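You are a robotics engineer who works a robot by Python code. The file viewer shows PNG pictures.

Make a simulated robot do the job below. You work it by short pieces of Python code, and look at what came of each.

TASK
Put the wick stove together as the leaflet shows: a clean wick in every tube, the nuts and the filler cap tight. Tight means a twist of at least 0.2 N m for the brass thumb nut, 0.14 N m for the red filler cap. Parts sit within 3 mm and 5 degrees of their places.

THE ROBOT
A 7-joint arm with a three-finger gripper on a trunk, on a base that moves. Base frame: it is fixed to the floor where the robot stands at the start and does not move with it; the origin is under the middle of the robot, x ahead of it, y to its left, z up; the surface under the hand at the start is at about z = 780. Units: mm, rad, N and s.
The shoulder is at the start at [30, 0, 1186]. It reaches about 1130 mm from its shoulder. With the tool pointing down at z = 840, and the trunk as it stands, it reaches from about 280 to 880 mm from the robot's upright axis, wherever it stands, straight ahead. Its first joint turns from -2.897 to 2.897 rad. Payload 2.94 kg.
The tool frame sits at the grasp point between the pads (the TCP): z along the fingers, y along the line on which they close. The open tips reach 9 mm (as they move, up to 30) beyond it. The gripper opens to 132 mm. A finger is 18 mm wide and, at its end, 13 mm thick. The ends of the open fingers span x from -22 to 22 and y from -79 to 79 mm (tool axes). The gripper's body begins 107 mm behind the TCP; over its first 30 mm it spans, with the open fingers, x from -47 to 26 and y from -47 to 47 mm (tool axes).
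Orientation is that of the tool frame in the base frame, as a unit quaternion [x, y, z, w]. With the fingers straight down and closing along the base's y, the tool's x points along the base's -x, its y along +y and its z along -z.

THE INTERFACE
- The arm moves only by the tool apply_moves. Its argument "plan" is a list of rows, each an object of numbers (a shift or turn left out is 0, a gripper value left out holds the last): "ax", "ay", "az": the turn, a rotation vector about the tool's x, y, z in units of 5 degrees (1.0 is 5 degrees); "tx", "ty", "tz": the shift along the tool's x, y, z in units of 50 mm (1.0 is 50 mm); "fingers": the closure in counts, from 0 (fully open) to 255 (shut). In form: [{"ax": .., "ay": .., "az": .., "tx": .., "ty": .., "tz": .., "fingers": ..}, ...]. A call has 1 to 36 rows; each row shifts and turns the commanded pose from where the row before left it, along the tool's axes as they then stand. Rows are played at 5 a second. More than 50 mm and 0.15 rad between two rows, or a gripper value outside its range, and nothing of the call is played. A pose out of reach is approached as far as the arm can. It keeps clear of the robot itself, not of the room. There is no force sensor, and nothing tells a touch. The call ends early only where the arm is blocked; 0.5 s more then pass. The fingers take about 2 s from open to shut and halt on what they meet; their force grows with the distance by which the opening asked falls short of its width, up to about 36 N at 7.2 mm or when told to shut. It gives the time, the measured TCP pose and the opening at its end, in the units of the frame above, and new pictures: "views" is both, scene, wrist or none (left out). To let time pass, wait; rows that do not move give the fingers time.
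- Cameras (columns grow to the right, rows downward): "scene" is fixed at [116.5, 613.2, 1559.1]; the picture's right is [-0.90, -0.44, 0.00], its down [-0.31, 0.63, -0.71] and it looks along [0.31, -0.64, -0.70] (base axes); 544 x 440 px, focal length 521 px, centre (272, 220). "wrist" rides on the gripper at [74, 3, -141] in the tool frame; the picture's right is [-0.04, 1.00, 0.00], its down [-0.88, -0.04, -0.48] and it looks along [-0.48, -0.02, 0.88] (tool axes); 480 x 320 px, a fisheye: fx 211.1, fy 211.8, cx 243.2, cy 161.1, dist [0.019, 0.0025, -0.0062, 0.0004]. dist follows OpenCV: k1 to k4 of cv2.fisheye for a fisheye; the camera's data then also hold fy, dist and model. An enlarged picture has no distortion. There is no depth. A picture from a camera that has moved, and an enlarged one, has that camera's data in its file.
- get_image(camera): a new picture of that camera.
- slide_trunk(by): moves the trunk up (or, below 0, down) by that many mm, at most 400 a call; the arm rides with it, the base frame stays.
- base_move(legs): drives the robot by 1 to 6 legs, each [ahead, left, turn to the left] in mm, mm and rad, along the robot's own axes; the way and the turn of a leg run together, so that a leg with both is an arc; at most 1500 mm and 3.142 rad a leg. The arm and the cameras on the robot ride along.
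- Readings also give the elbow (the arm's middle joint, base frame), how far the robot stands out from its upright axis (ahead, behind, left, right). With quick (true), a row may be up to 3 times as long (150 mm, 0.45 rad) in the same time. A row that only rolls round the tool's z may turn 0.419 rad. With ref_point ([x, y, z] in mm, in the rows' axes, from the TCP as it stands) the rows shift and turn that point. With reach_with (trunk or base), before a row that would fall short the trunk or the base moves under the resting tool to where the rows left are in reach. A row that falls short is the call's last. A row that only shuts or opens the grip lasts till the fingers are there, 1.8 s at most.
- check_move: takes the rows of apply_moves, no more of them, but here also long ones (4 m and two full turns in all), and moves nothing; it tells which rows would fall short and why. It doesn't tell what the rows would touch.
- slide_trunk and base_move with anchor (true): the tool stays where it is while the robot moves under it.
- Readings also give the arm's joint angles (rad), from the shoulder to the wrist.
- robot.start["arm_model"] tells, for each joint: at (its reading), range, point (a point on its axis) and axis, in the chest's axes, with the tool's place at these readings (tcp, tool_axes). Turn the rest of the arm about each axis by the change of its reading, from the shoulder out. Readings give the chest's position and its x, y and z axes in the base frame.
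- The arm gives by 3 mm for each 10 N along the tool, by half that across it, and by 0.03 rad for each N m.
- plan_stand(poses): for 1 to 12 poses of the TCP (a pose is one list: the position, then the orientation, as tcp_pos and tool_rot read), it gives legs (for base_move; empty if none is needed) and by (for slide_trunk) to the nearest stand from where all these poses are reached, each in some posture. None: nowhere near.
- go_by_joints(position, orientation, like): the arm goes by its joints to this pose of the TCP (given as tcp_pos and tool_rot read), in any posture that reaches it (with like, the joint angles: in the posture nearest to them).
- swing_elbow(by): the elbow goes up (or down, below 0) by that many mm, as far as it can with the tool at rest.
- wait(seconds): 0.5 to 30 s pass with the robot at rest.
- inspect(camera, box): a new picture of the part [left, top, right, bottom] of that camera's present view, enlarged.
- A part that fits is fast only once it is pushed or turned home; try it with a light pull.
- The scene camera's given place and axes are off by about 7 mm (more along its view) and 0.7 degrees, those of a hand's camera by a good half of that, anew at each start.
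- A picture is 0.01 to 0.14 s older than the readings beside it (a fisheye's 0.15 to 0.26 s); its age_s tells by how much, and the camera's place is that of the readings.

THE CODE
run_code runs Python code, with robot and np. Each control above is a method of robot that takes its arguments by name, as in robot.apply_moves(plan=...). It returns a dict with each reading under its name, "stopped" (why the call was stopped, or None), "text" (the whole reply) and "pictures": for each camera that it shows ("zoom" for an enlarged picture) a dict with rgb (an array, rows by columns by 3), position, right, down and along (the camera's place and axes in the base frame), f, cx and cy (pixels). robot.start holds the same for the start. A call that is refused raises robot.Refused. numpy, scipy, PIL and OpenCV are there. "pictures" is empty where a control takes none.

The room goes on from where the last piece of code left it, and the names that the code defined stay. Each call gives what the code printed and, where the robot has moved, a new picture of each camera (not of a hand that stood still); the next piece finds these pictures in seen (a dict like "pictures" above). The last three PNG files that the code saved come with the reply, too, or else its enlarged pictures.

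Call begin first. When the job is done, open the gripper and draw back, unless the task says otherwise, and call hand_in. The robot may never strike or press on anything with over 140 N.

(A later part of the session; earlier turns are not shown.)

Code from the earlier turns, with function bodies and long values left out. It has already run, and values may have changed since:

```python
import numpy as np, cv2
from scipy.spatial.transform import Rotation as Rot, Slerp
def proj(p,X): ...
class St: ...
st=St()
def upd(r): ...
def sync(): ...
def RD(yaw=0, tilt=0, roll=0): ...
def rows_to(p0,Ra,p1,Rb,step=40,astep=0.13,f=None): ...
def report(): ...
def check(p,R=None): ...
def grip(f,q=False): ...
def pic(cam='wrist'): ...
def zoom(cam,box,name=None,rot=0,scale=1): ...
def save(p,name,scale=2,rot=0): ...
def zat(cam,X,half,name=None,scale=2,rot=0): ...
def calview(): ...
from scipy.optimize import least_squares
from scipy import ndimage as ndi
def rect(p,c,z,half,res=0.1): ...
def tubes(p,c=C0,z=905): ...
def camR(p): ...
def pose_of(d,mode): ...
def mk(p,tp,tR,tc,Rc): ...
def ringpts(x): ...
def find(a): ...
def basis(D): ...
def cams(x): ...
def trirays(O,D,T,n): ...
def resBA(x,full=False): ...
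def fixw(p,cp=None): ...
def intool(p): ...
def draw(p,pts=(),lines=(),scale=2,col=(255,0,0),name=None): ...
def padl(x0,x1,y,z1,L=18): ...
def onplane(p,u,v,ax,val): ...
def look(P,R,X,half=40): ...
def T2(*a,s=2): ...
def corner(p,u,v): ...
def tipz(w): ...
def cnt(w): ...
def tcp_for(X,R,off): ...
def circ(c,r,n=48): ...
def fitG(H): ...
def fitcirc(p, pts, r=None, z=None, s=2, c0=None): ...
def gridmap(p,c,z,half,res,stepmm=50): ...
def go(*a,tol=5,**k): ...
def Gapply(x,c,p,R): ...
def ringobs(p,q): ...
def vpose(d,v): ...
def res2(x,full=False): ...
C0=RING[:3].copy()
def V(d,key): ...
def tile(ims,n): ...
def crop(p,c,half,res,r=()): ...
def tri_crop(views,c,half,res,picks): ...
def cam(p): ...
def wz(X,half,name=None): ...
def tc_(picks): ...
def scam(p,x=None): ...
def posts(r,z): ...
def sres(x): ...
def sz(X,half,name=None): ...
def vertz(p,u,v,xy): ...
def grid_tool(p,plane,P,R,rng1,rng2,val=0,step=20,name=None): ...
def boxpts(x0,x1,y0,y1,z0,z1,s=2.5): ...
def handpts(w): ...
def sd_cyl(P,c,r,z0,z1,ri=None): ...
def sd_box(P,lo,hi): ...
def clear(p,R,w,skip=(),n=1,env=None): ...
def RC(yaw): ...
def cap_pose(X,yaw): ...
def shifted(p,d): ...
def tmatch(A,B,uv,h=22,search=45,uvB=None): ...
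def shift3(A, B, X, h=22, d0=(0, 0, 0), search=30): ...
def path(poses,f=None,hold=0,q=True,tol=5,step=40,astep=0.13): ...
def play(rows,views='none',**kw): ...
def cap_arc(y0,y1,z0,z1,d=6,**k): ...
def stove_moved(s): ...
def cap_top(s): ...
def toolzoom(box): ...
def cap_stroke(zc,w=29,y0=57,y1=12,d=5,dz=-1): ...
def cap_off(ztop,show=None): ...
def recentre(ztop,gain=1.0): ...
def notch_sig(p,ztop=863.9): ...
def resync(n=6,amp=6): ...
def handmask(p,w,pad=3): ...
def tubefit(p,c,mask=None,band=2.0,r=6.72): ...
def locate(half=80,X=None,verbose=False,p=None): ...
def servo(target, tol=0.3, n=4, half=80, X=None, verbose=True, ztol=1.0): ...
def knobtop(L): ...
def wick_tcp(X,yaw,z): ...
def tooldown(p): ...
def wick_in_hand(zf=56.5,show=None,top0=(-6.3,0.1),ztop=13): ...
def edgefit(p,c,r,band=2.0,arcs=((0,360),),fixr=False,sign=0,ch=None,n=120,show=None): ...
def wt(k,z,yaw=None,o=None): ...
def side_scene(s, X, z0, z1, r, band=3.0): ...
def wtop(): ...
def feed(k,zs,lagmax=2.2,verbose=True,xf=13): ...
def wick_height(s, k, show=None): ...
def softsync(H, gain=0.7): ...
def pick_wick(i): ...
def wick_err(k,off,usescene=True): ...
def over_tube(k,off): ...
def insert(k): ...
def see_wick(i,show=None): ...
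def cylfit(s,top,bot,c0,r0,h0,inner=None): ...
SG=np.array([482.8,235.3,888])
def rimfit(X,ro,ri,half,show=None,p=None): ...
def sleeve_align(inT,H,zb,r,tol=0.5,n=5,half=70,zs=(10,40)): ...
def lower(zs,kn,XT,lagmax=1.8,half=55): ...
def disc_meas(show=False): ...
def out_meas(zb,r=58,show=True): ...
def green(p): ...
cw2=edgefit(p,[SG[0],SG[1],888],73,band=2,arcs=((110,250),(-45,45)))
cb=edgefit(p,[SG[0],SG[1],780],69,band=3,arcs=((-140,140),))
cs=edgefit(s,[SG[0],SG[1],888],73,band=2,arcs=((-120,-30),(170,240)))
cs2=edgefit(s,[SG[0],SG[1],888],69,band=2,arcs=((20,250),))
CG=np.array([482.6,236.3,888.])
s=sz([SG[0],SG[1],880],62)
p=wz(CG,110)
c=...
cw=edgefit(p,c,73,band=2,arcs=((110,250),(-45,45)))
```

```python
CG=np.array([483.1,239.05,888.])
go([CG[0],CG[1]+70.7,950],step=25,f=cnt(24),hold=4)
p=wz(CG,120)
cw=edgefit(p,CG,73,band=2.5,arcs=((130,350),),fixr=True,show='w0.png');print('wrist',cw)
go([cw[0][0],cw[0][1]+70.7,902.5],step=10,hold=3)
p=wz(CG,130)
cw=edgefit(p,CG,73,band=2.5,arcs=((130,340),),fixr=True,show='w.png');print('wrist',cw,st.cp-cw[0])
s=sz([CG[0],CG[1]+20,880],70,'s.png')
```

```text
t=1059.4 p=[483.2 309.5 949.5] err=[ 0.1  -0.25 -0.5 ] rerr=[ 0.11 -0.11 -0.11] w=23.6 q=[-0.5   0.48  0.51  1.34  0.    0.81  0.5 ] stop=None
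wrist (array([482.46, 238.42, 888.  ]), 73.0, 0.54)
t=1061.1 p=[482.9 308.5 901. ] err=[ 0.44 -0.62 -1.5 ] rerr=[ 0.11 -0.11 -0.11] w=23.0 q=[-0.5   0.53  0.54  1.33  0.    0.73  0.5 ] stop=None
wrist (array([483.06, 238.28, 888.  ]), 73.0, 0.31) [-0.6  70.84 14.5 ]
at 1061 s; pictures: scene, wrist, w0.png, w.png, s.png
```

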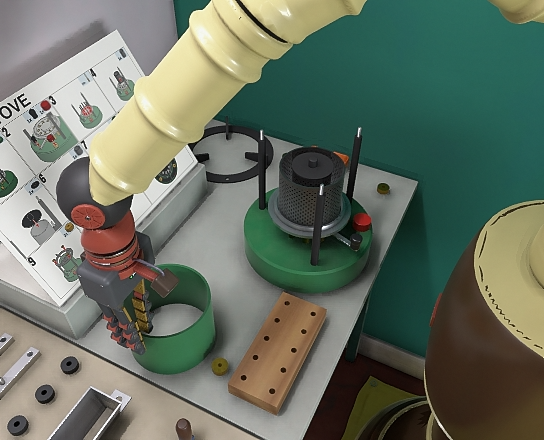

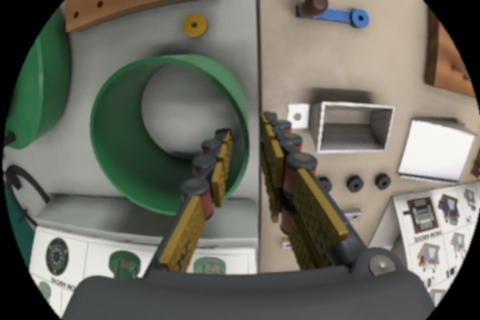

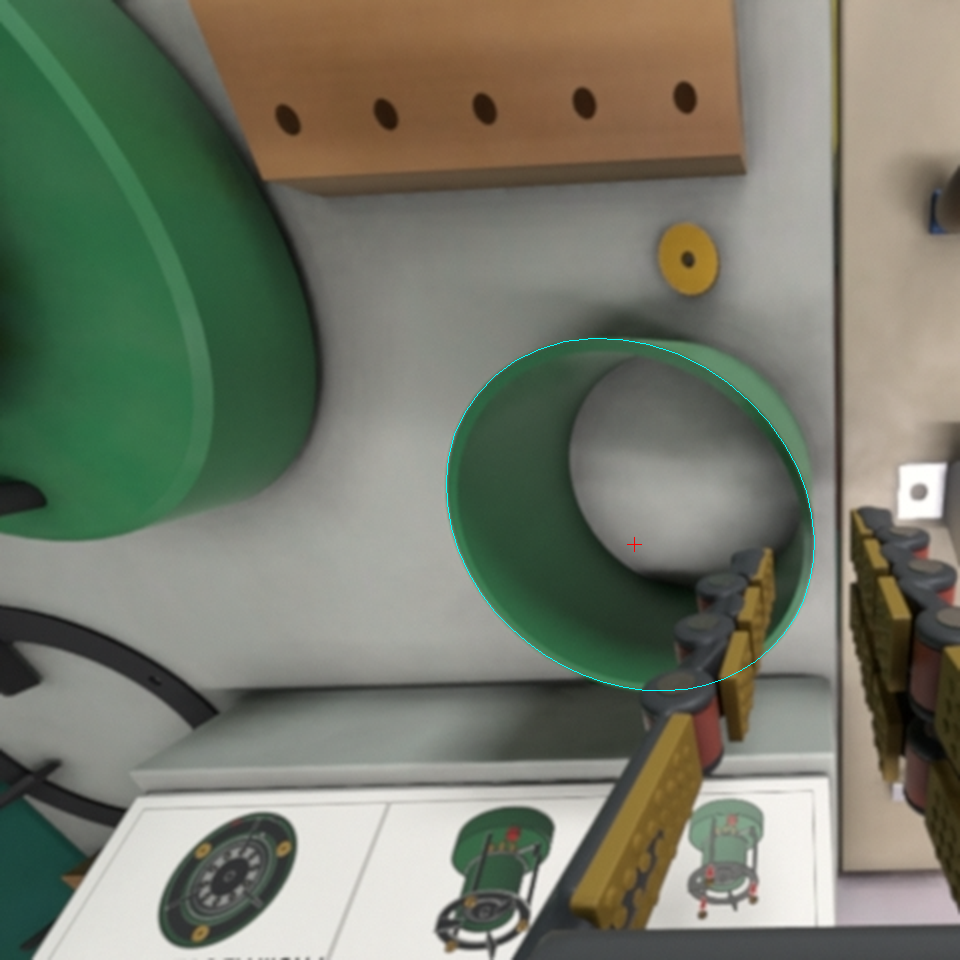

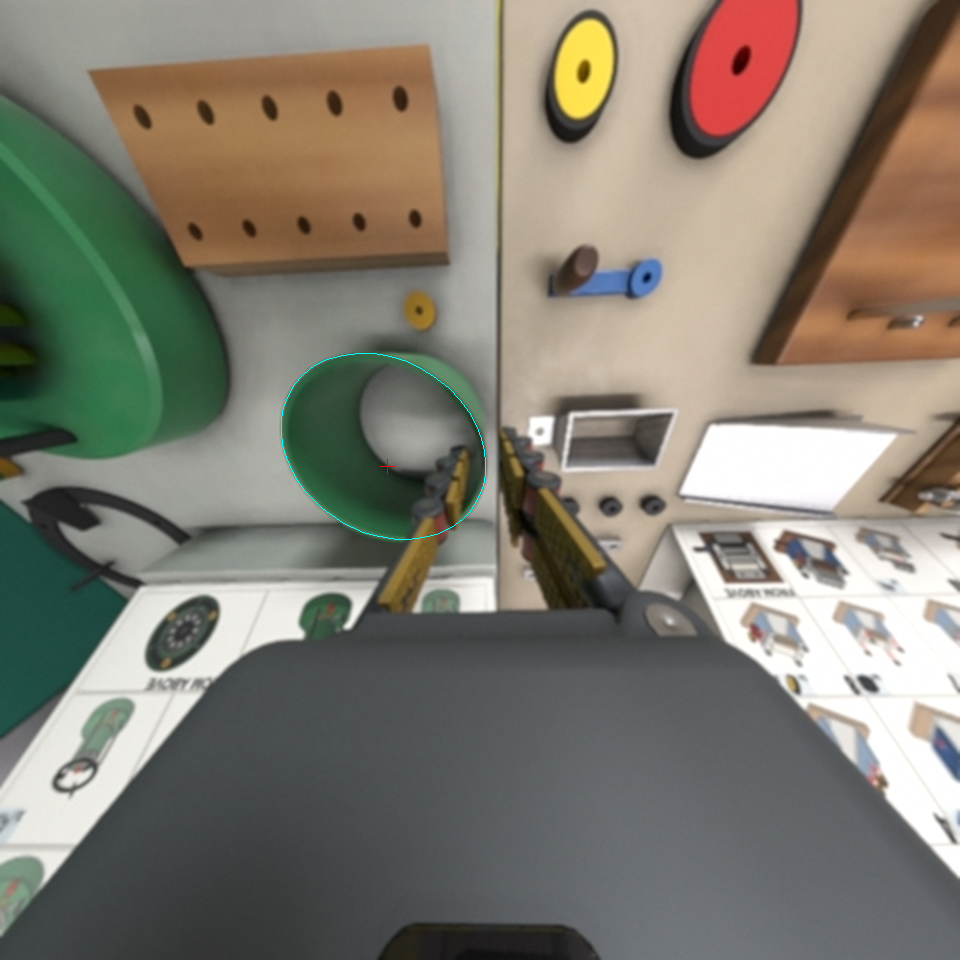

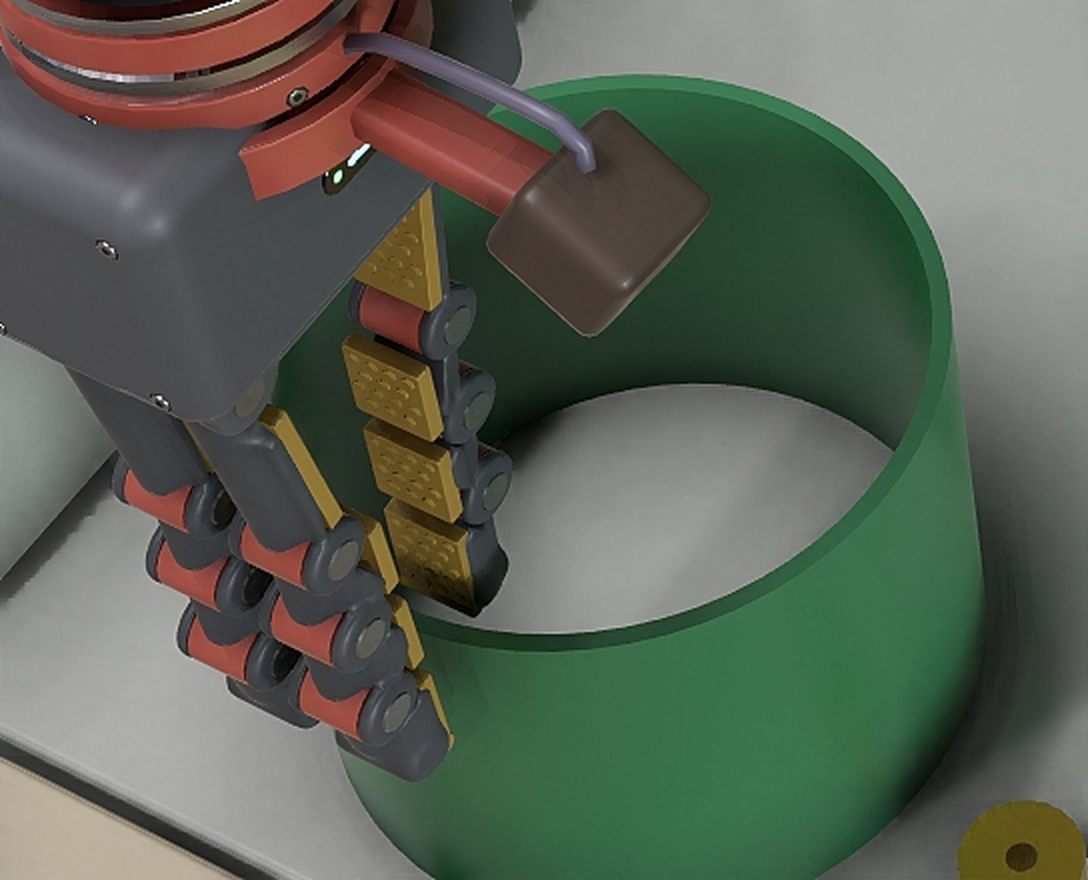

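```python
def ring3(c,R,r,dz,a):
    return c+R.apply(np.stack([r*np.cos(a),r*np.sin(a),np.full(len(a),dz)],1))
def cylfit(views,c,R=Rot.identity(),bands=(3,2,1.2,0.9),prior=(5,5,5,0.1,0.1),fix=None):
    # views: list of (pic, [(r,dz,arcs),...], weight); top centre c, attitude R
    c=np.array(c,float);c0=c.copy();R0_=R
    for band in bands:
        ob=[]
        for p,feats,wt in views:
            H,W=p['rgb'].shape[:2];img=p['rgb'].astype(np.float32)
            m=p.get('mask')
            for r,dz,arcs in feats:
                a=np.radians(np.concatenate([np.arange(a0,a1+1e-6,3) for a0,a1 in arcs]))
                P=ring3(c,R,r,dz,a);uv=proj(p,P);t=proj(p,ring3(c,R,r,dz,a+1e-3))-uv;t/=np.linalg.norm(t,axis=1)[:,None];nn=np.stack([t[:,1],-t[:,0]],1)
                ppm=p['f']/((P-p['position'])@p['along'])
                us=np.arange(-band,band+1e-6,0.04)
                S=(uv[:,None,:]+nn[:,None,:]*us[None,:,None]*ppm[:,None,None]).astype(np.float32)
                ok=((S[...,0]>2)&(S[...,0]<W-2)&(S[...,1]>2)&(S[...,1]<H-2)).all(1)
                if m is not None: ok&=~cv2.remap(m.astype(np.uint8),S[...,0],S[...,1],cv2.INTER_NEAREST).any(1)
                im=cv2.remap(img,S[...,0]-.5,S[...,1]-.5,cv2.INTER_CUBIC)
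                g=np.linalg.norm(ndi.gaussian_filter1d(im,4,axis=1,order=1,mode='nearest'),axis=2);k=g.argmax(1);ok&=(k>1)&(k<len(us)-2)
                ob.append((p,r,dz,a[ok],S[np.arange(len(a)),k][ok],nn[ok],ppm[ok],wt,len(a)))
        def parts(x):
            Rr=Rot.from_rotvec([x[3],x[4],0])*R
            return [wt*((proj(p,ring3(c+x[:3],Rr,r,dz,a))-E)*nn).sum(1)/ppm if len(a) else np.zeros(0) for p,r,dz,a,E,nn,ppm,wt,_ in ob]
        def f(x):
            return np.r_[np.concatenate(parts(x)),0.2*(c+x[:3]-c0)/np.array(prior[:3]),0.2*((Rot.from_rotvec([x[3],x[4],0])*R*R0_.inv()).as_rotvec()[:2])/np.array(prior[3:])]
        s=least_squares(f,np.zeros(5),x_scale=[1,1,1,.01,.01],loss='soft_l1',f_scale=0.25);s=least_squares(f,s.x,x_scale=[1,1,1,.01,.01],loss='cauchy',f_scale=0.15)
        inl=[(int((np.abs(e)<0.25).sum()),o[-1]) for e,o in zip(parts(s.x),ob)]
        c=c+s.x[:3];R=Rot.from_rotvec([s.x[3],s.x[4],0])*R
    return c,R,inl
A360=np.radians(np.arange(0,361,3))
grip(cnt(10),q=True);grip(255);play([{'tx':0}]*2)
go(st.cp+[0,0,12],step=3,hold=3)
s=sz([CG[0],CG[1]+10,860],75);p=wz(CG+[0,20,-10],85)
c=CG+[0,0,12]
draw(s,lines=[circ(c,73,96),circ(c-[0,0,108],73,96)],name='s.png');draw(p,lines=[circ(c,73,96),circ(c-[0,0,108],69,96)],name='w.png')
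```

```text
t=1063.1 p=[482.7 308.4 901.2] err=[ 0.24 -0.72 -1.3 ] rerr=[-0.11  0.   -0.11] w=4.0 q=[-0.5   0.53  0.54  1.33  0.    0.74  0.5 ] stop=None
t=1065.1 p=[483.1 308.3 913.6] err=[ 0.64 -0.82 -0.9 ] rerr=[ 0.23  0.   -0.11] w=3.7 q=[-0.5   0.52  0.53  1.33  0.01  0.75  0.5 ] stop=None
at 1065 s; pictures: scene, wrist, s.png, w.png
```

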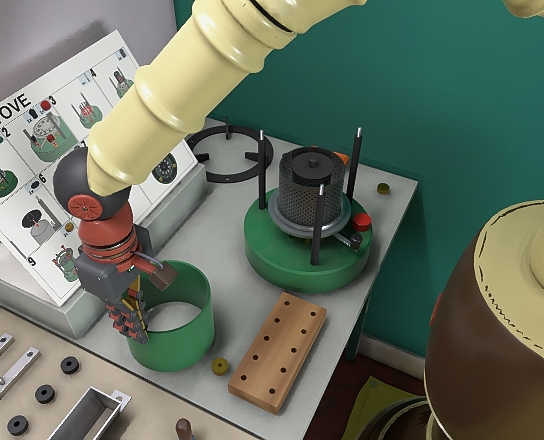

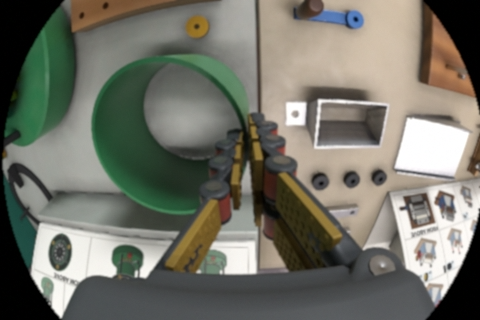

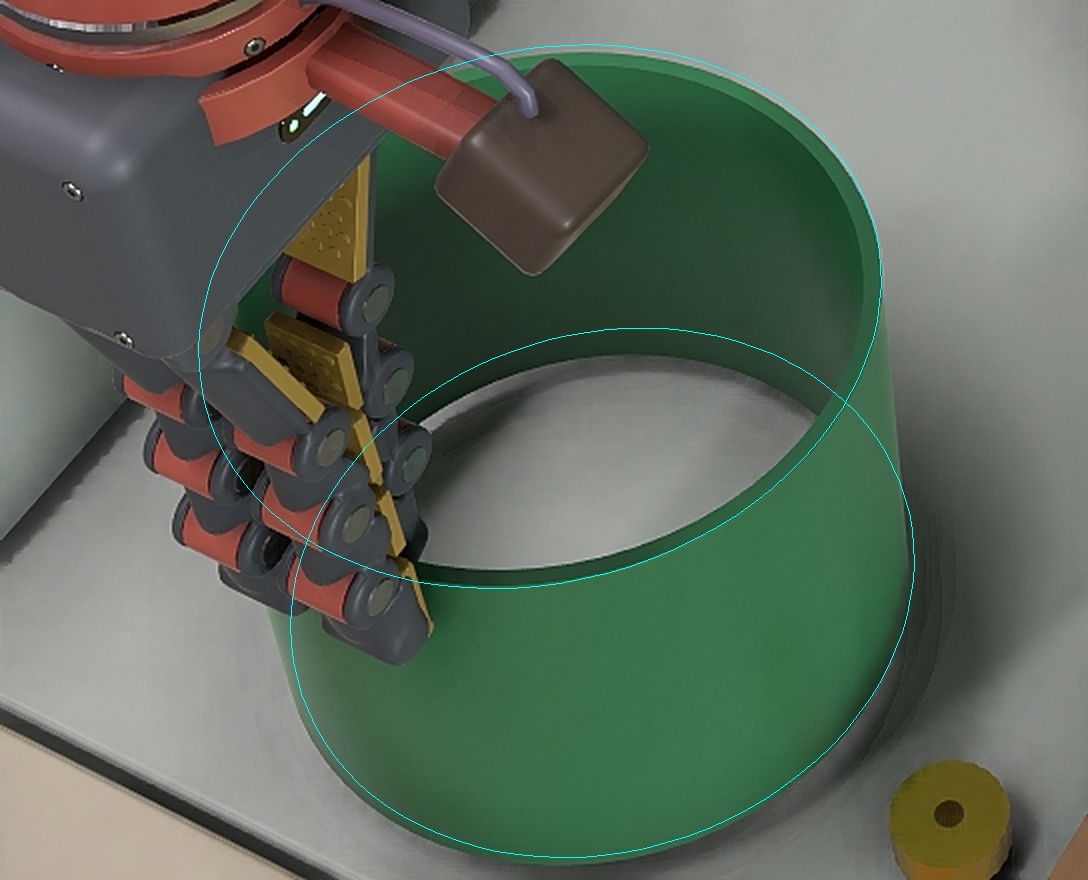

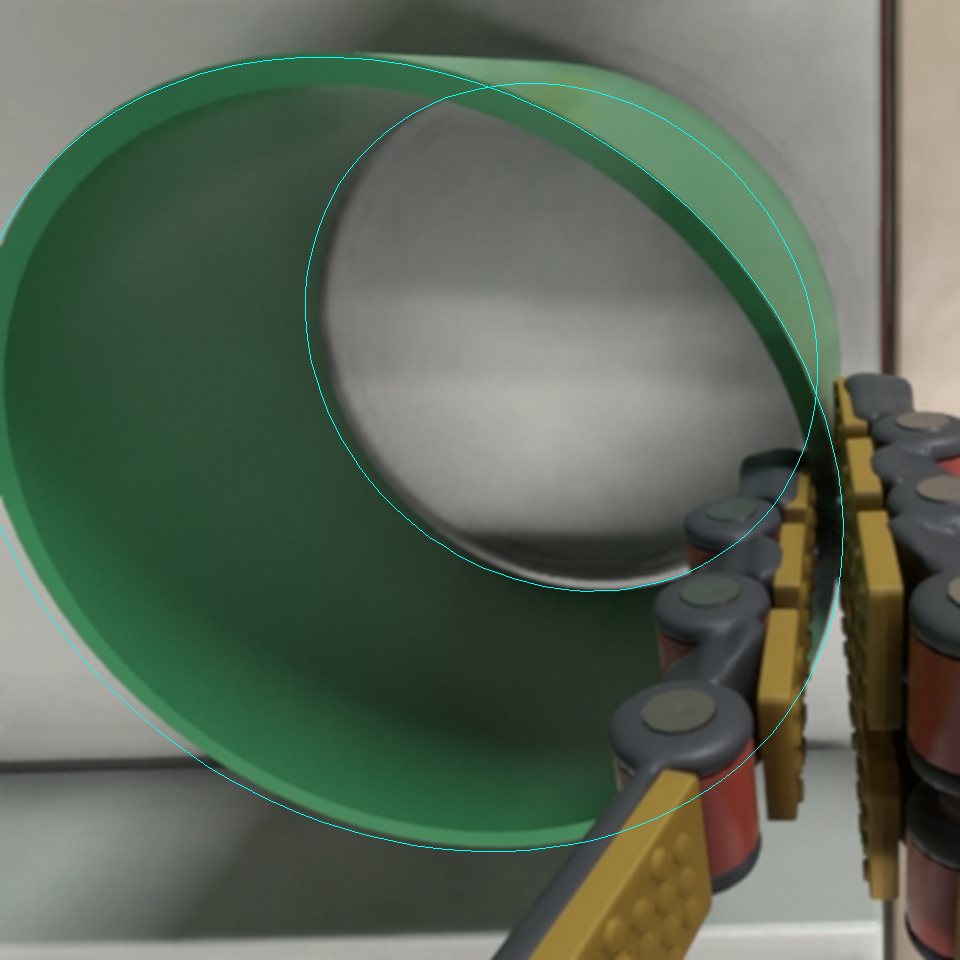

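```python
def cas_w(c,R,p=None):
    p=wz(st.cp+st.cR.apply([0,-50,35]),90) if p is None else p
    p['mask']=handmask(p,st.w,3)
    return (p,[(73,0,((190,385),)),(69,0,((100,385),)),(69,-108,((235,385),)),(73,-108,((100,150),))],1.0)
c=CG+[0,0,10];R=Rot.from_euler('x',1.8,degrees=True)
vs=(s,[(73,0,((190,265),)),(69,0,((100,265),)),(69,-108,((250,330),)),(73,-108,((60,200),))],1.0)
vw=cas_w(c,R)
for vv in ([vw],[vs],[vw,vs]):
    c1,R1,inl=cylfit(vv,c,R);print(c1,np.degrees(R1.as_rotvec()),inl,'bottom',c1+R1.apply([0,0,-108]))
go(st.cp+[0,0,4],hold=1,q=True);upd(robot.wait(seconds=6))
vw=cas_w(c,R);c2,R2,inl=cylfit([vw],c1+[0,0,4],R1);print(c2,np.degrees(R2.as_rotvec()),inl,st.w)
draw(vw[0],lines=[ring3(c2,R2,73,0,A360),ring3(c2,R2,69,0,A360),ring3(c2,R2,69,-108,A360)],name='w.png')
draw(s,lines=[ring3(c1,R1,73,0,A360),ring3(c1,R1,69,-108,A360),ring3(c1,R1,73,-108,A360)],name='s.png')
```

```text
[482.41 238.65 899.13] [ 1.59 -0.28  0.  ] [(45, 66), (75, 96), (34, 51), (16, 17)] bottom [482.95 241.65 791.18]
[483.29 238.7  898.5 ] [ 1.45 -0.03  0.  ] [(26, 26), (54, 56), (26, 27), (47, 47)] bottom [483.35 241.44 790.54]
[482.8  239.15 899.49] [ 1.47 -0.04  0.  ] [(27, 66), (37, 96), (31, 51), (12, 17), (26, 26), (55, 56), (26, 27), (46, 47)] bottom [482.88 241.92 791.52]
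[482.36 238.58 902.96] [ 1.65 -0.21  0.  ] [(47, 66), (74, 96), (34, 51), (15, 17)] 4.4
at 1072 s; pictures: scene, wrist, w.png, s.png
```

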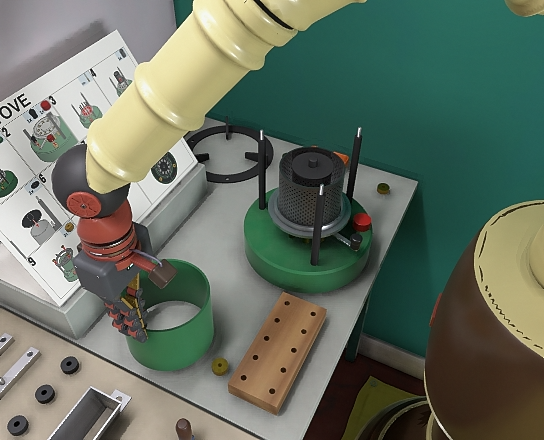

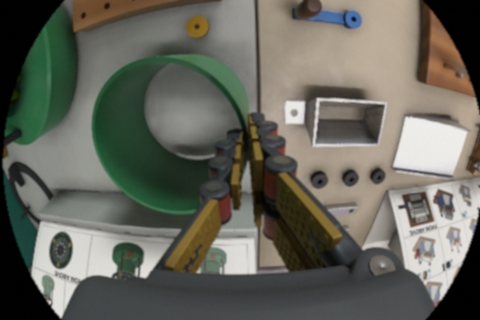

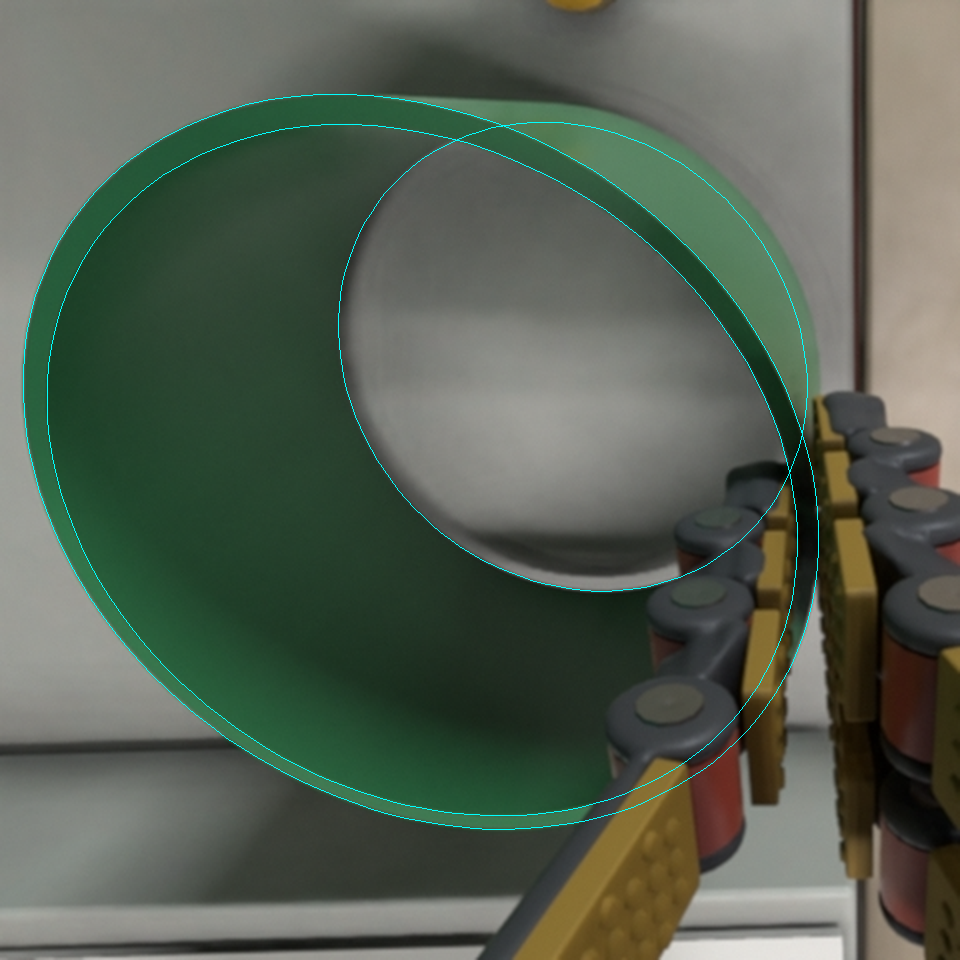

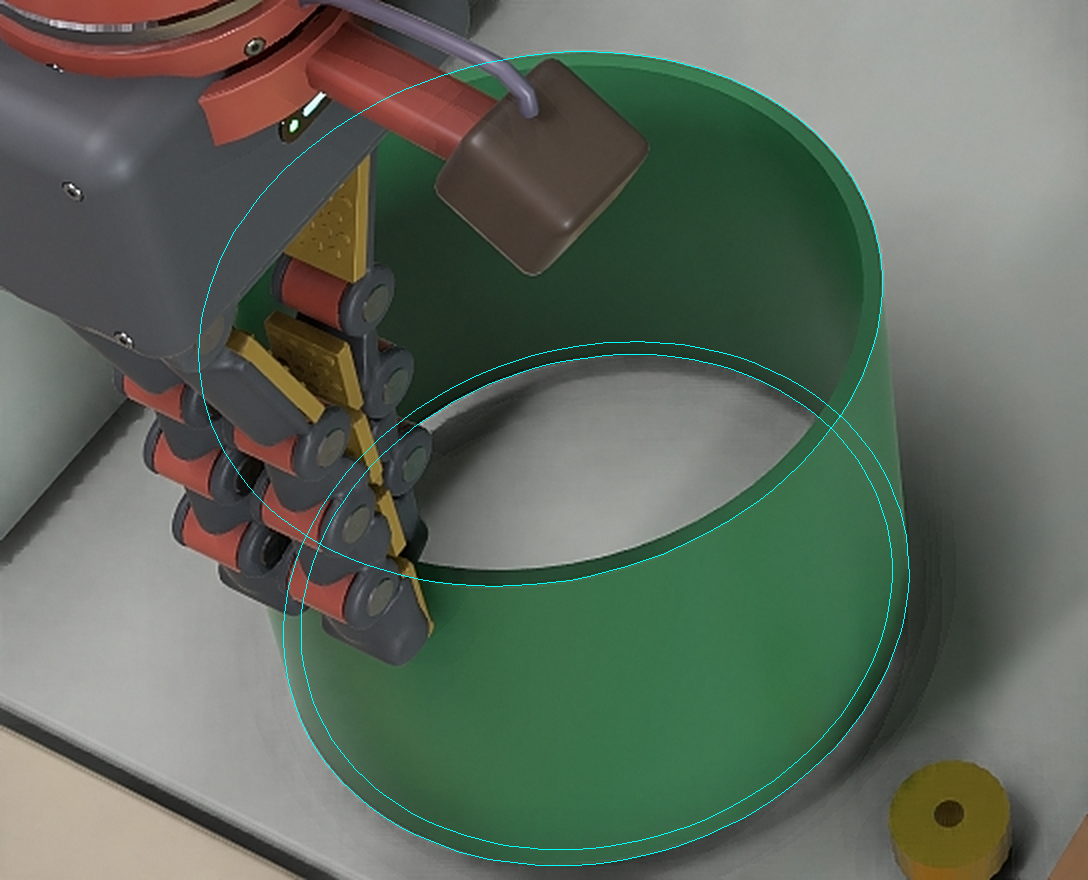

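```python
inC=st.cR.inv().apply(c2-st.cp);RinC=st.cR.inv()*R2;print(inC)
Rl=Rot.from_rotvec(np.radians([-1.55,0.12,0]))*st.cR
go(st.cp+[0,0,25],Rl,step=8,q=True)
go([st.cp[0],st.cp[1],1178],step=18,hold=1,q=True)
vw=cas_w(0,0);c3,R3,inl=cylfit([vw],st.cp+st.cR.apply(inC),st.cR*RinC);print(st.cR.inv().apply(c3-st.cp),np.degrees(R3.as_rotvec())[:2],inl)
tg=np.array([*C0[:2],1164])-st.cR.apply(inC)
go(tg,step=16,hold=3)
c=st.cp+st.cR.apply(inC)
s=sz(C0+[0,0,170],85);p=wz(C0+[0,0,150],90)
draw(s,lines=[circ(c,73,96),circ(c-[0,0,108],73,96)],name='s.png');draw(p,lines=[circ(c,73,96),circ(c-[0,0,108],69,96),circ([363.3,-59.1,987],58)],name='w.png')
```

```text
[  0.1  -70.54  15.54]
[  0.16 -70.58  15.56] [-0.02 -0.08] [(46, 66), (75, 96), (34, 51), (17, 17)]
t=1081.0 p=[ 363.3   10.2 1175.9] err=[ 0.46 -1.34 -1.72] rerr=[ 0.06 -0.01  0.  ] w=4.4 q=[-0.03 -0.17  0.45  1.81 -0.03  1.06  0.05] stop=None
at 1081 s; pictures: scene, wrist, s.png, w.png
```

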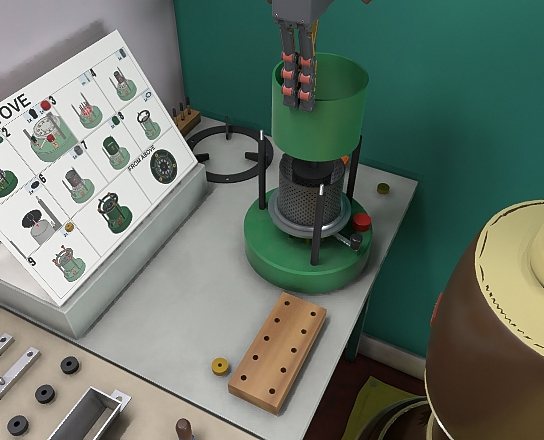

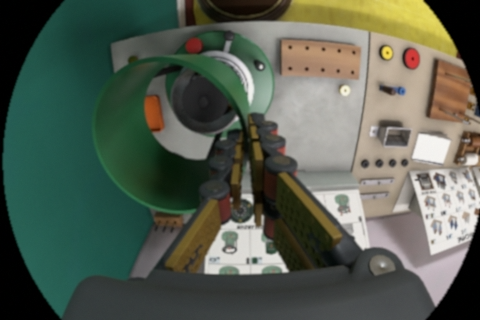

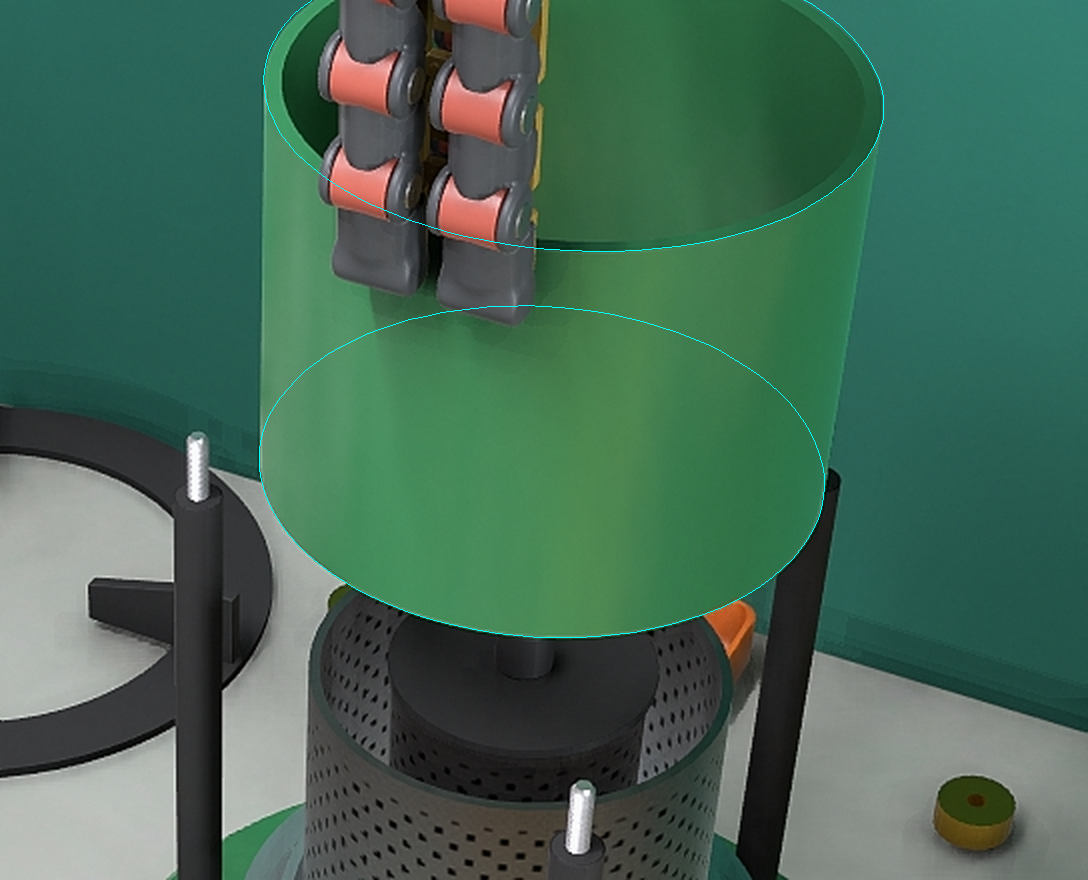

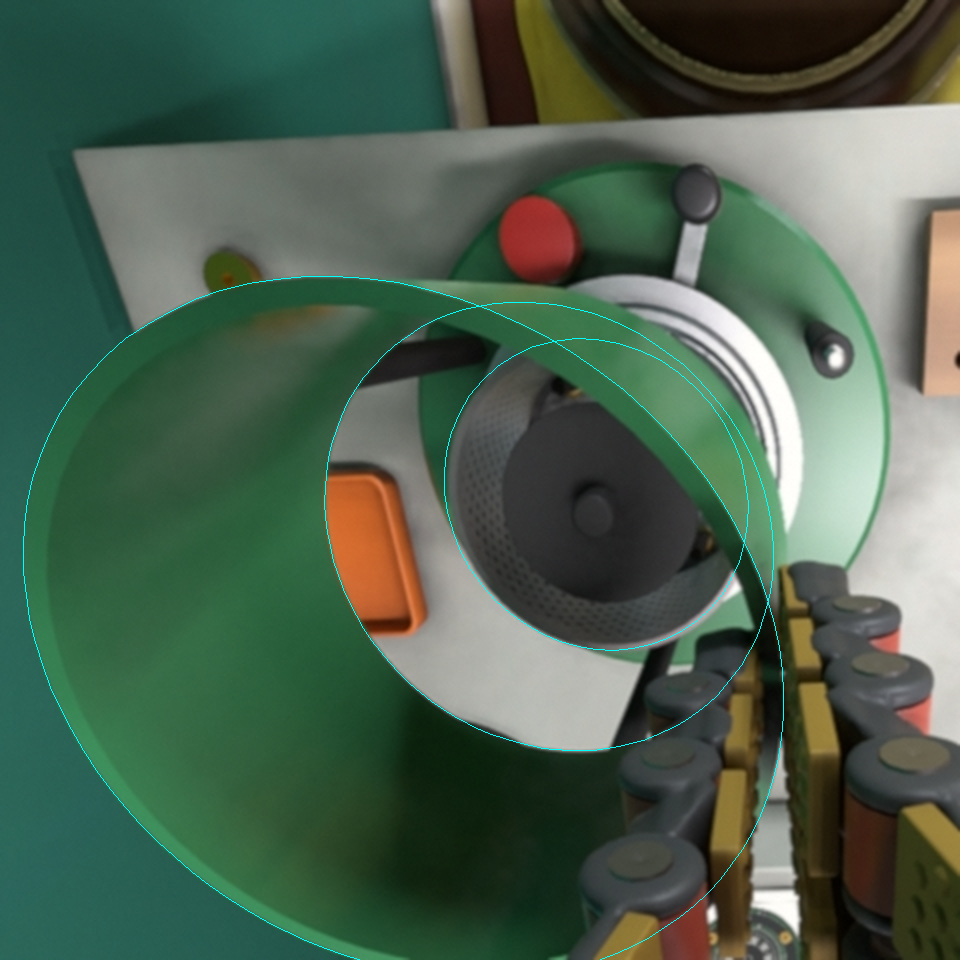

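```python
def cas_meas(show=True):
    c=st.cp+st.cR.apply(inC)
    s=sz(C0+[0,0,60],70);p=wz(C0+[0,10,70],90)
    vs=(s,[(73,0,((-170,40),(140,190))),(69,0,((-200,40),)),(73,-108,((35,105),(130,185)))],1.0)
    c1,R1,inl=cylfit([vs],c,prior=(3,3,1.5,0.01,0.01));b1=c1+R1.apply([0,0,-108])
    p['mask']=handmask(p,st.w,3)
    c2,R2,inl2=cylfit([(p,[(73,0,((190,385),)),(69,0,((100,385),)),(73,-108,((100,150),))],1.0)],c,st.cR*RinC,prior=(2,2,2,0.005,0.005));b2=c2+R2.apply([0,0,-108])
    pl=edgefit(p,[*C0[:2],892],78.2,band=2.5,arcs=((80,175),),fixr=True)
    print('scene top',c1,'tilt',np.degrees(R1.as_rotvec())[:2],'bottom err',b1-[*C0[:2],892],inl)
    print('wrist top',c2,'tilt',np.degrees(R2.as_rotvec())[:2],'bottom-plate',b2-pl[0],pl[2],inl2)
    if show:
        draw(s,lines=[ring3(c1,R1,73,0,A360),ring3(c1,R1,73,-108,A360),circ([*C0[:2],892],78.2,96)],name='s.png')
        draw(p,lines=[ring3(c2,R2,73,0,A360),ring3(c2,R2,73,-108,A360),circ(pl[0],78.2,96)],name='w.png')
    return b1-[*C0[:2],892],b2-pl[0]
go(np.array([*C0[:2],911+108])-st.cR.apply(inC),step=12,hold=3)
e1,e2=cas_meas()
```

```text
t=1084.3 p=[ 363.4   10.2 1033.8] err=[ 0.56 -1.34  1.18] rerr=[ 0.17 -0.12 -0.11] w=4.4 q=[-0.04 -0.07  0.61  1.87 -0.04  0.73  0.07] stop=None
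scene top [ 363.36  -60.62 1018.5 ] tilt [0.25 0.13] bottom err [ 0.41 -0.74 18.5 ] [(68, 88), (67, 81), (36, 43)]
wrist top [ 362.67  -59.54 1018.62] tilt [0.19 0.09] bottom-plate [ 0.62 -1.28 18.62] 0.81 [(42, 66), (72, 96), (16, 17)]
at 1084 s; pictures: scene, wrist, s.png, w.png
```

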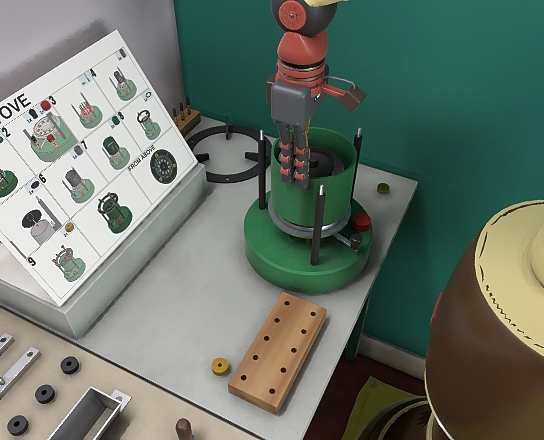

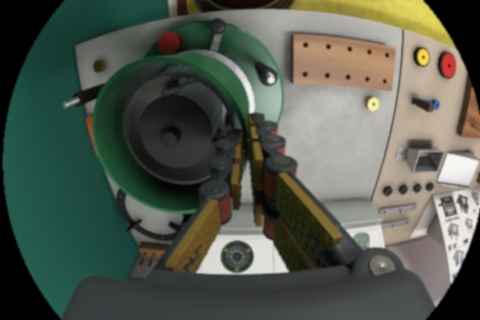

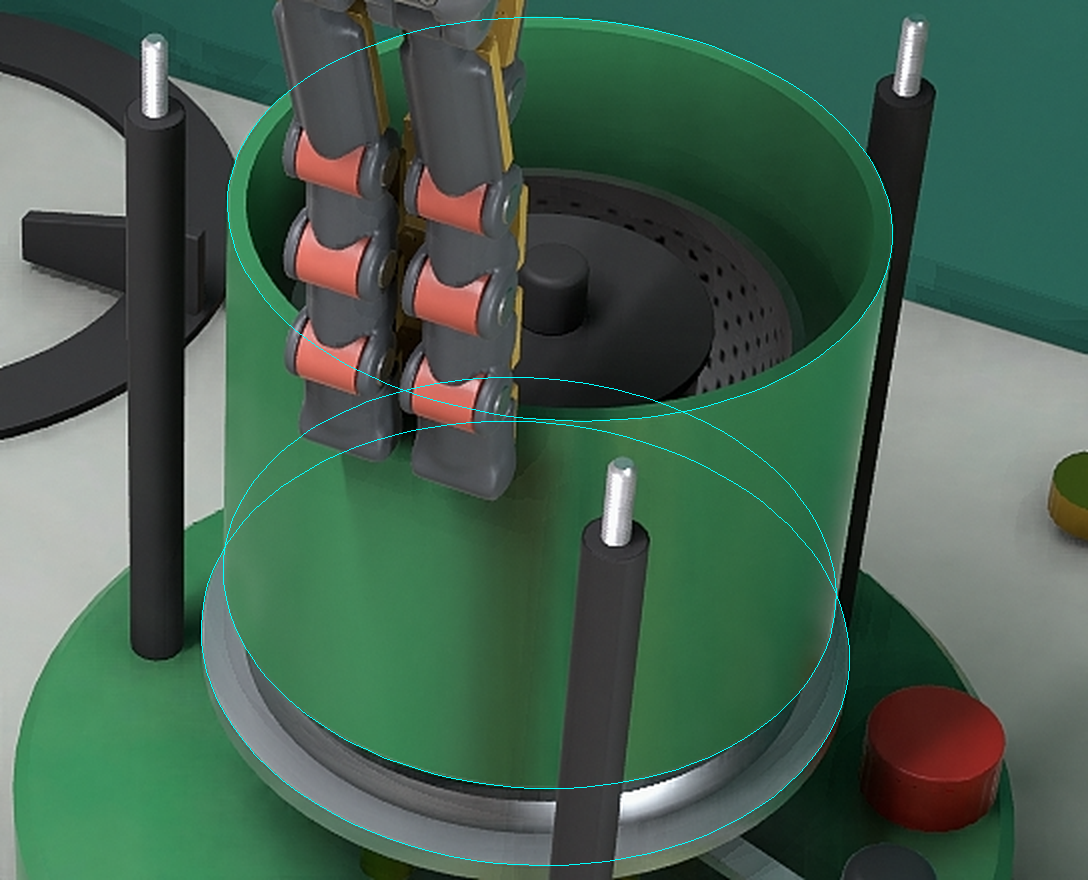

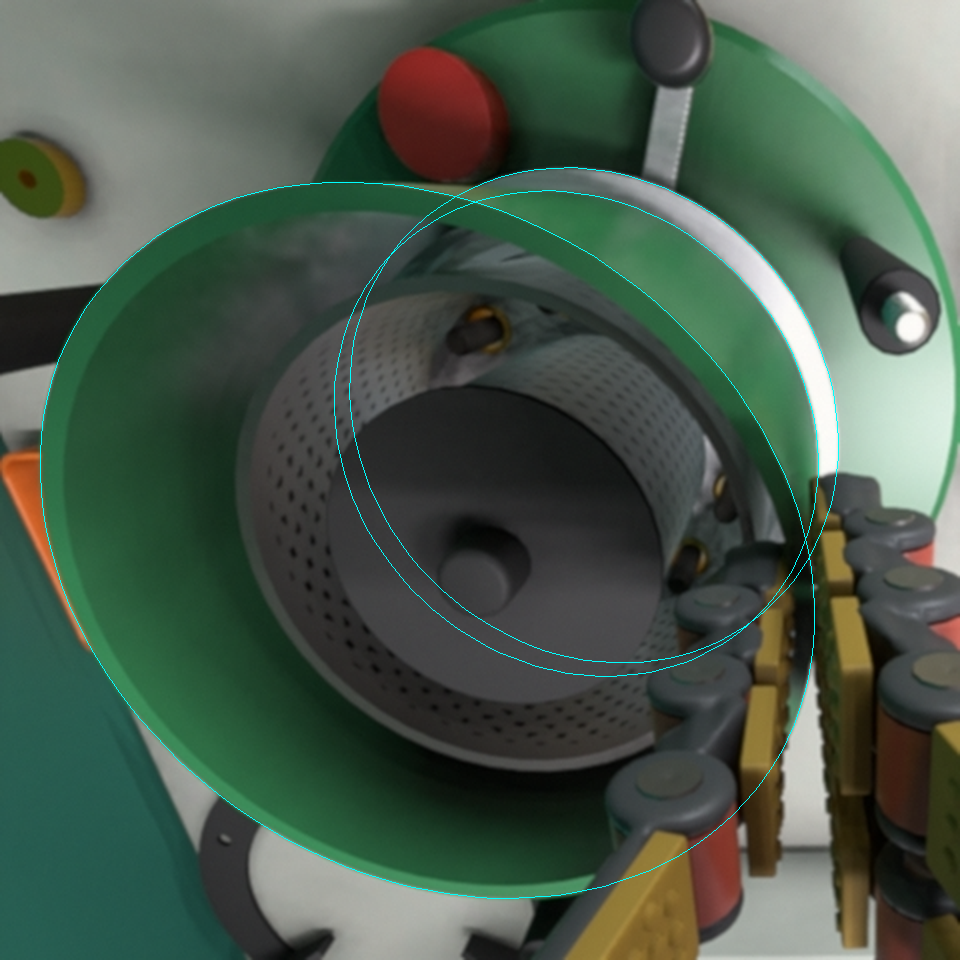

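```python
Rl=Rot.from_rotvec(np.radians([-0.2,-0.1,0]))*st.cR
B=st.cp+st.cR.apply(inC)+[0,0,-108]+[-0.45,1.0,0]
def cas_to(zb,**k):
    go(np.array([B[0],B[1],zb])+[0,0,108]-Rl.apply(inC),Rl,step=3,hold=3,q=True,**k)
cas_to(904);e1,e2=cas_meas(False)
B[:2]-=0.3*(e1+e2)[:2]
cas_to(897);e1,e2=cas_meas(False)
B[:2]-=0.25*(e1+e2)[:2]
cas_to(893);e1,e2=cas_meas();report()
```

```text
scene top [ 362.38  -59.87 1011.69] tilt [ 0.13 -0.02] bottom err [-0.29 -0.22 11.69] [(75, 88), (66, 81), (40, 43)]
wrist top [ 362.05  -58.44 1011.48] tilt [ 0.1  -0.09] bottom-plate [ 0.02 -0.64 11.48] 0.84 [(43, 66), (73, 96), (16, 17)]
scene top [ 362.63  -59.49 1004.53] tilt [ 0.09 -0.02] bottom err [-0.04  0.07  4.53] [(68, 88), (68, 81), (36, 43)]
wrist top [ 362.22  -58.18 1004.49] tilt [ 0.09 -0.04] bottom-plate [ 0.24 -0.28  4.49] 0.84 [(45, 66), (73, 96), (17, 17)]
scene top [ 362.09  -59.65 1000.44] tilt [ 0.09 -0.02] bottom err [-0.59 -0.08  0.44] [(69, 88), (68, 81), (37, 43)]
wrist top [ 362.11  -58.12 1000.62] tilt [ 0.   -0.15] bottom-plate [-0.33 -0.52  0.62] 0.84 [(46, 66), (71, 96), (17, 17)]
t=1088.0 p=[ 362.3   10.3 1013.6] err=[-0.09 -2.59 -0.78] rerr=[ 0.15  0.09 -0.11] w=4.4 q=[-0.04 -0.05  0.63  1.87 -0.04  0.69  0.08] stop=None
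at 1088 s; pictures: scene, wrist, s.png, w.png
```

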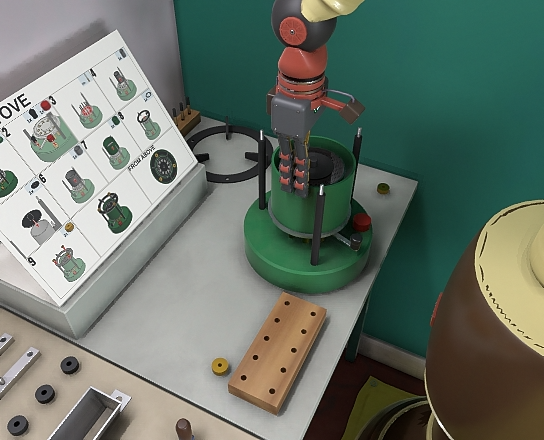

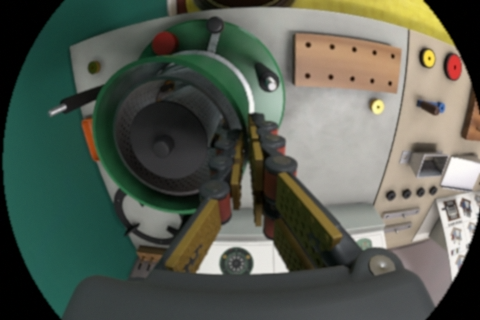

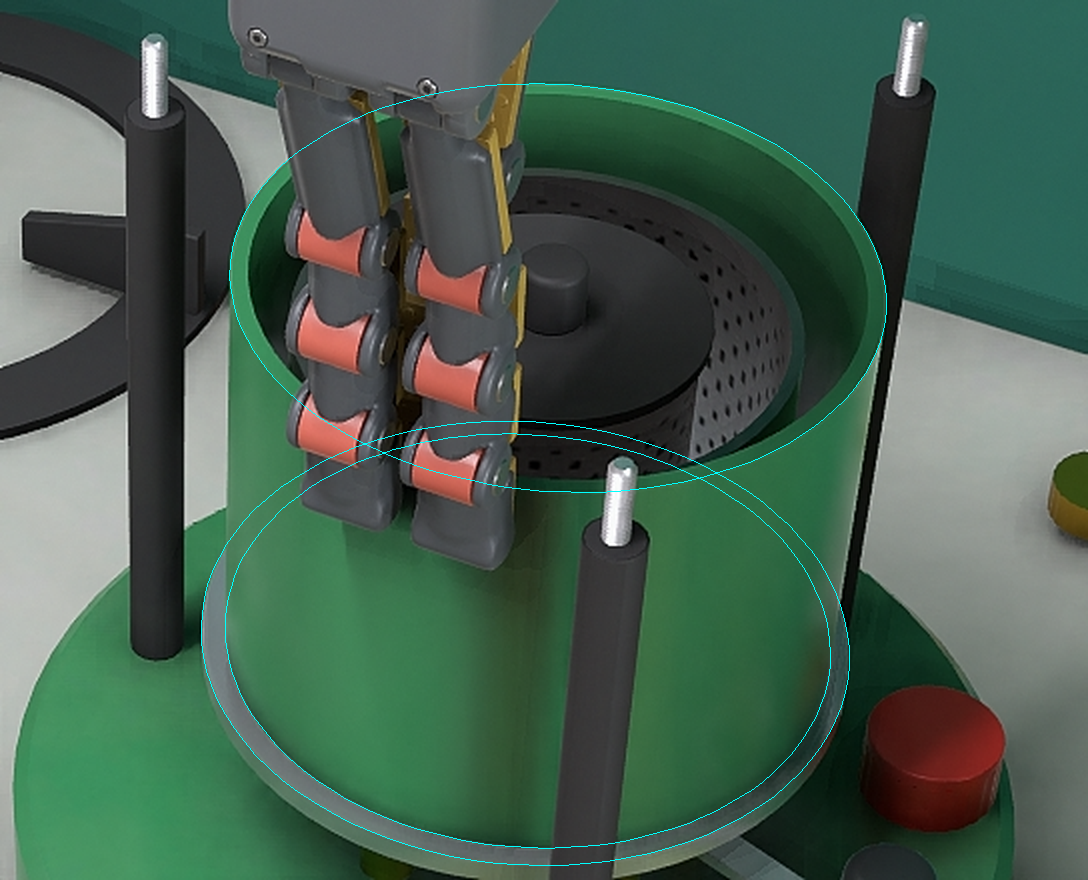

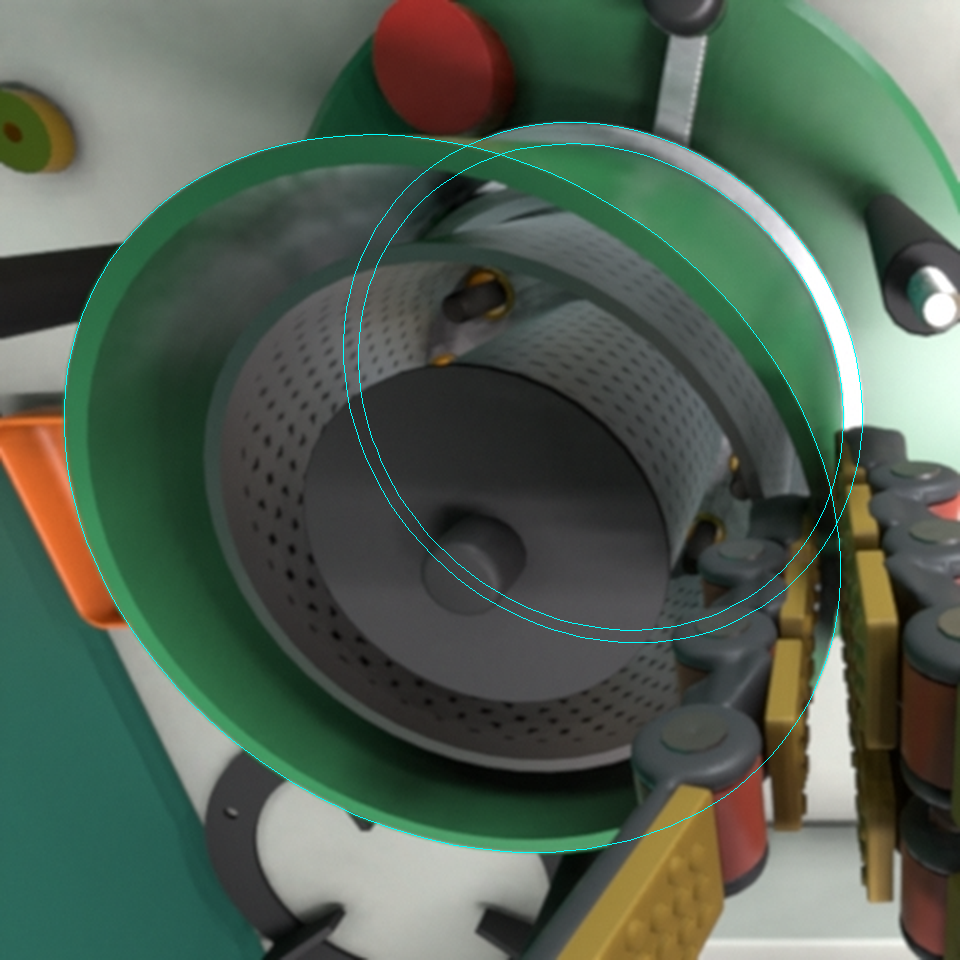

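```python
grip(cnt(9));play([{'tx':0}]*2)
go(st.cp+[0,0,3],hold=0,q=True);grip(cnt(15),q=True)
go(st.cp+[0,0,60],step=10,q=True)
go([C0[0],C0[1],1110],RD(0),step=25,q=True)
resync()
go([C0[0],C0[1],1100],f=0,hold=10)
s=sz(C0+[0,0,60],70);p=wz(C0+[0,0,80],90)
c=np.array([*C0[:2],1000.])
c1,R1,inl=cylfit([(s,[(73,0,((-170,40),(140,190))),(69,0,((-200,100),)),(73,-108,((35,105),(130,185)))],1.0)],c,prior=(3,3,3,0.02,0.02));print(c1,np.degrees(R1.as_rotvec()),inl)
print('sleeve',edgefit(s,[363.4,-59,987],58,band=1.5,arcs=((-140,-20),),fixr=True),'disc',edgefit(s,[362.8,-59.2,989.8],37,band=1.5,arcs=((-160,15),(175,215)),fixr=True))
print('wrist casing',edgefit(p,c,73,band=2.5,arcs=((0,360),)),'sleeve',edgefit(p,[363.4,-59,987],58,band=1.5),'disc',edgefit(p,[362.8,-59.2,989.8],37,band=1.5))
draw(s,lines=[ring3(c1,R1,73,0,A360)],name='s.png');draw(p,name='w.png')
```

```text
t=1089.5 p=[ 362.7   10.9 1013.4] err=[ 0.31 -1.99 -0.98] rerr=[ 0.03  0.09 -0.11] w=10.3 q=[-0.04 -0.05  0.63  1.87 -0.05  0.69  0.08] stop=None
resync [-0.37 -1.85 -1.53] [ 0.21 -0.32 -0.11]
t=1100.9 p=[ 363.3  -60.3 1098.9] err=[ 0.6 -0.9 -1.1] rerr=[-0.23  0.23 -0.11] w=131.6 q=[ 0.13 -0.12  0.53  1.85 -0.01  0.89 -0.13] stop=None
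[ 362.26  -59.59 1000.18] [-0.01 -0.01  0.  ] [(75, 88), (94, 101), (42, 43)]
sleeve (array([363.6 , -59.25, 987.  ]), 58.0, 0.98) disc (array([362.78, -59.12, 989.8 ]), 37.0, 0.68)
wrist casing (array([ 362.21,  -59.59, 1000.  ]), 72.92, 0.79) sleeve (array([363.69, -58.86, 987.  ]), 58.16, 0.74) disc (array([362.54, -58.94, 989.8 ]), 37.03, 0.59)
at 1101 s; pictures: scene, wrist, s.png, w.png
```

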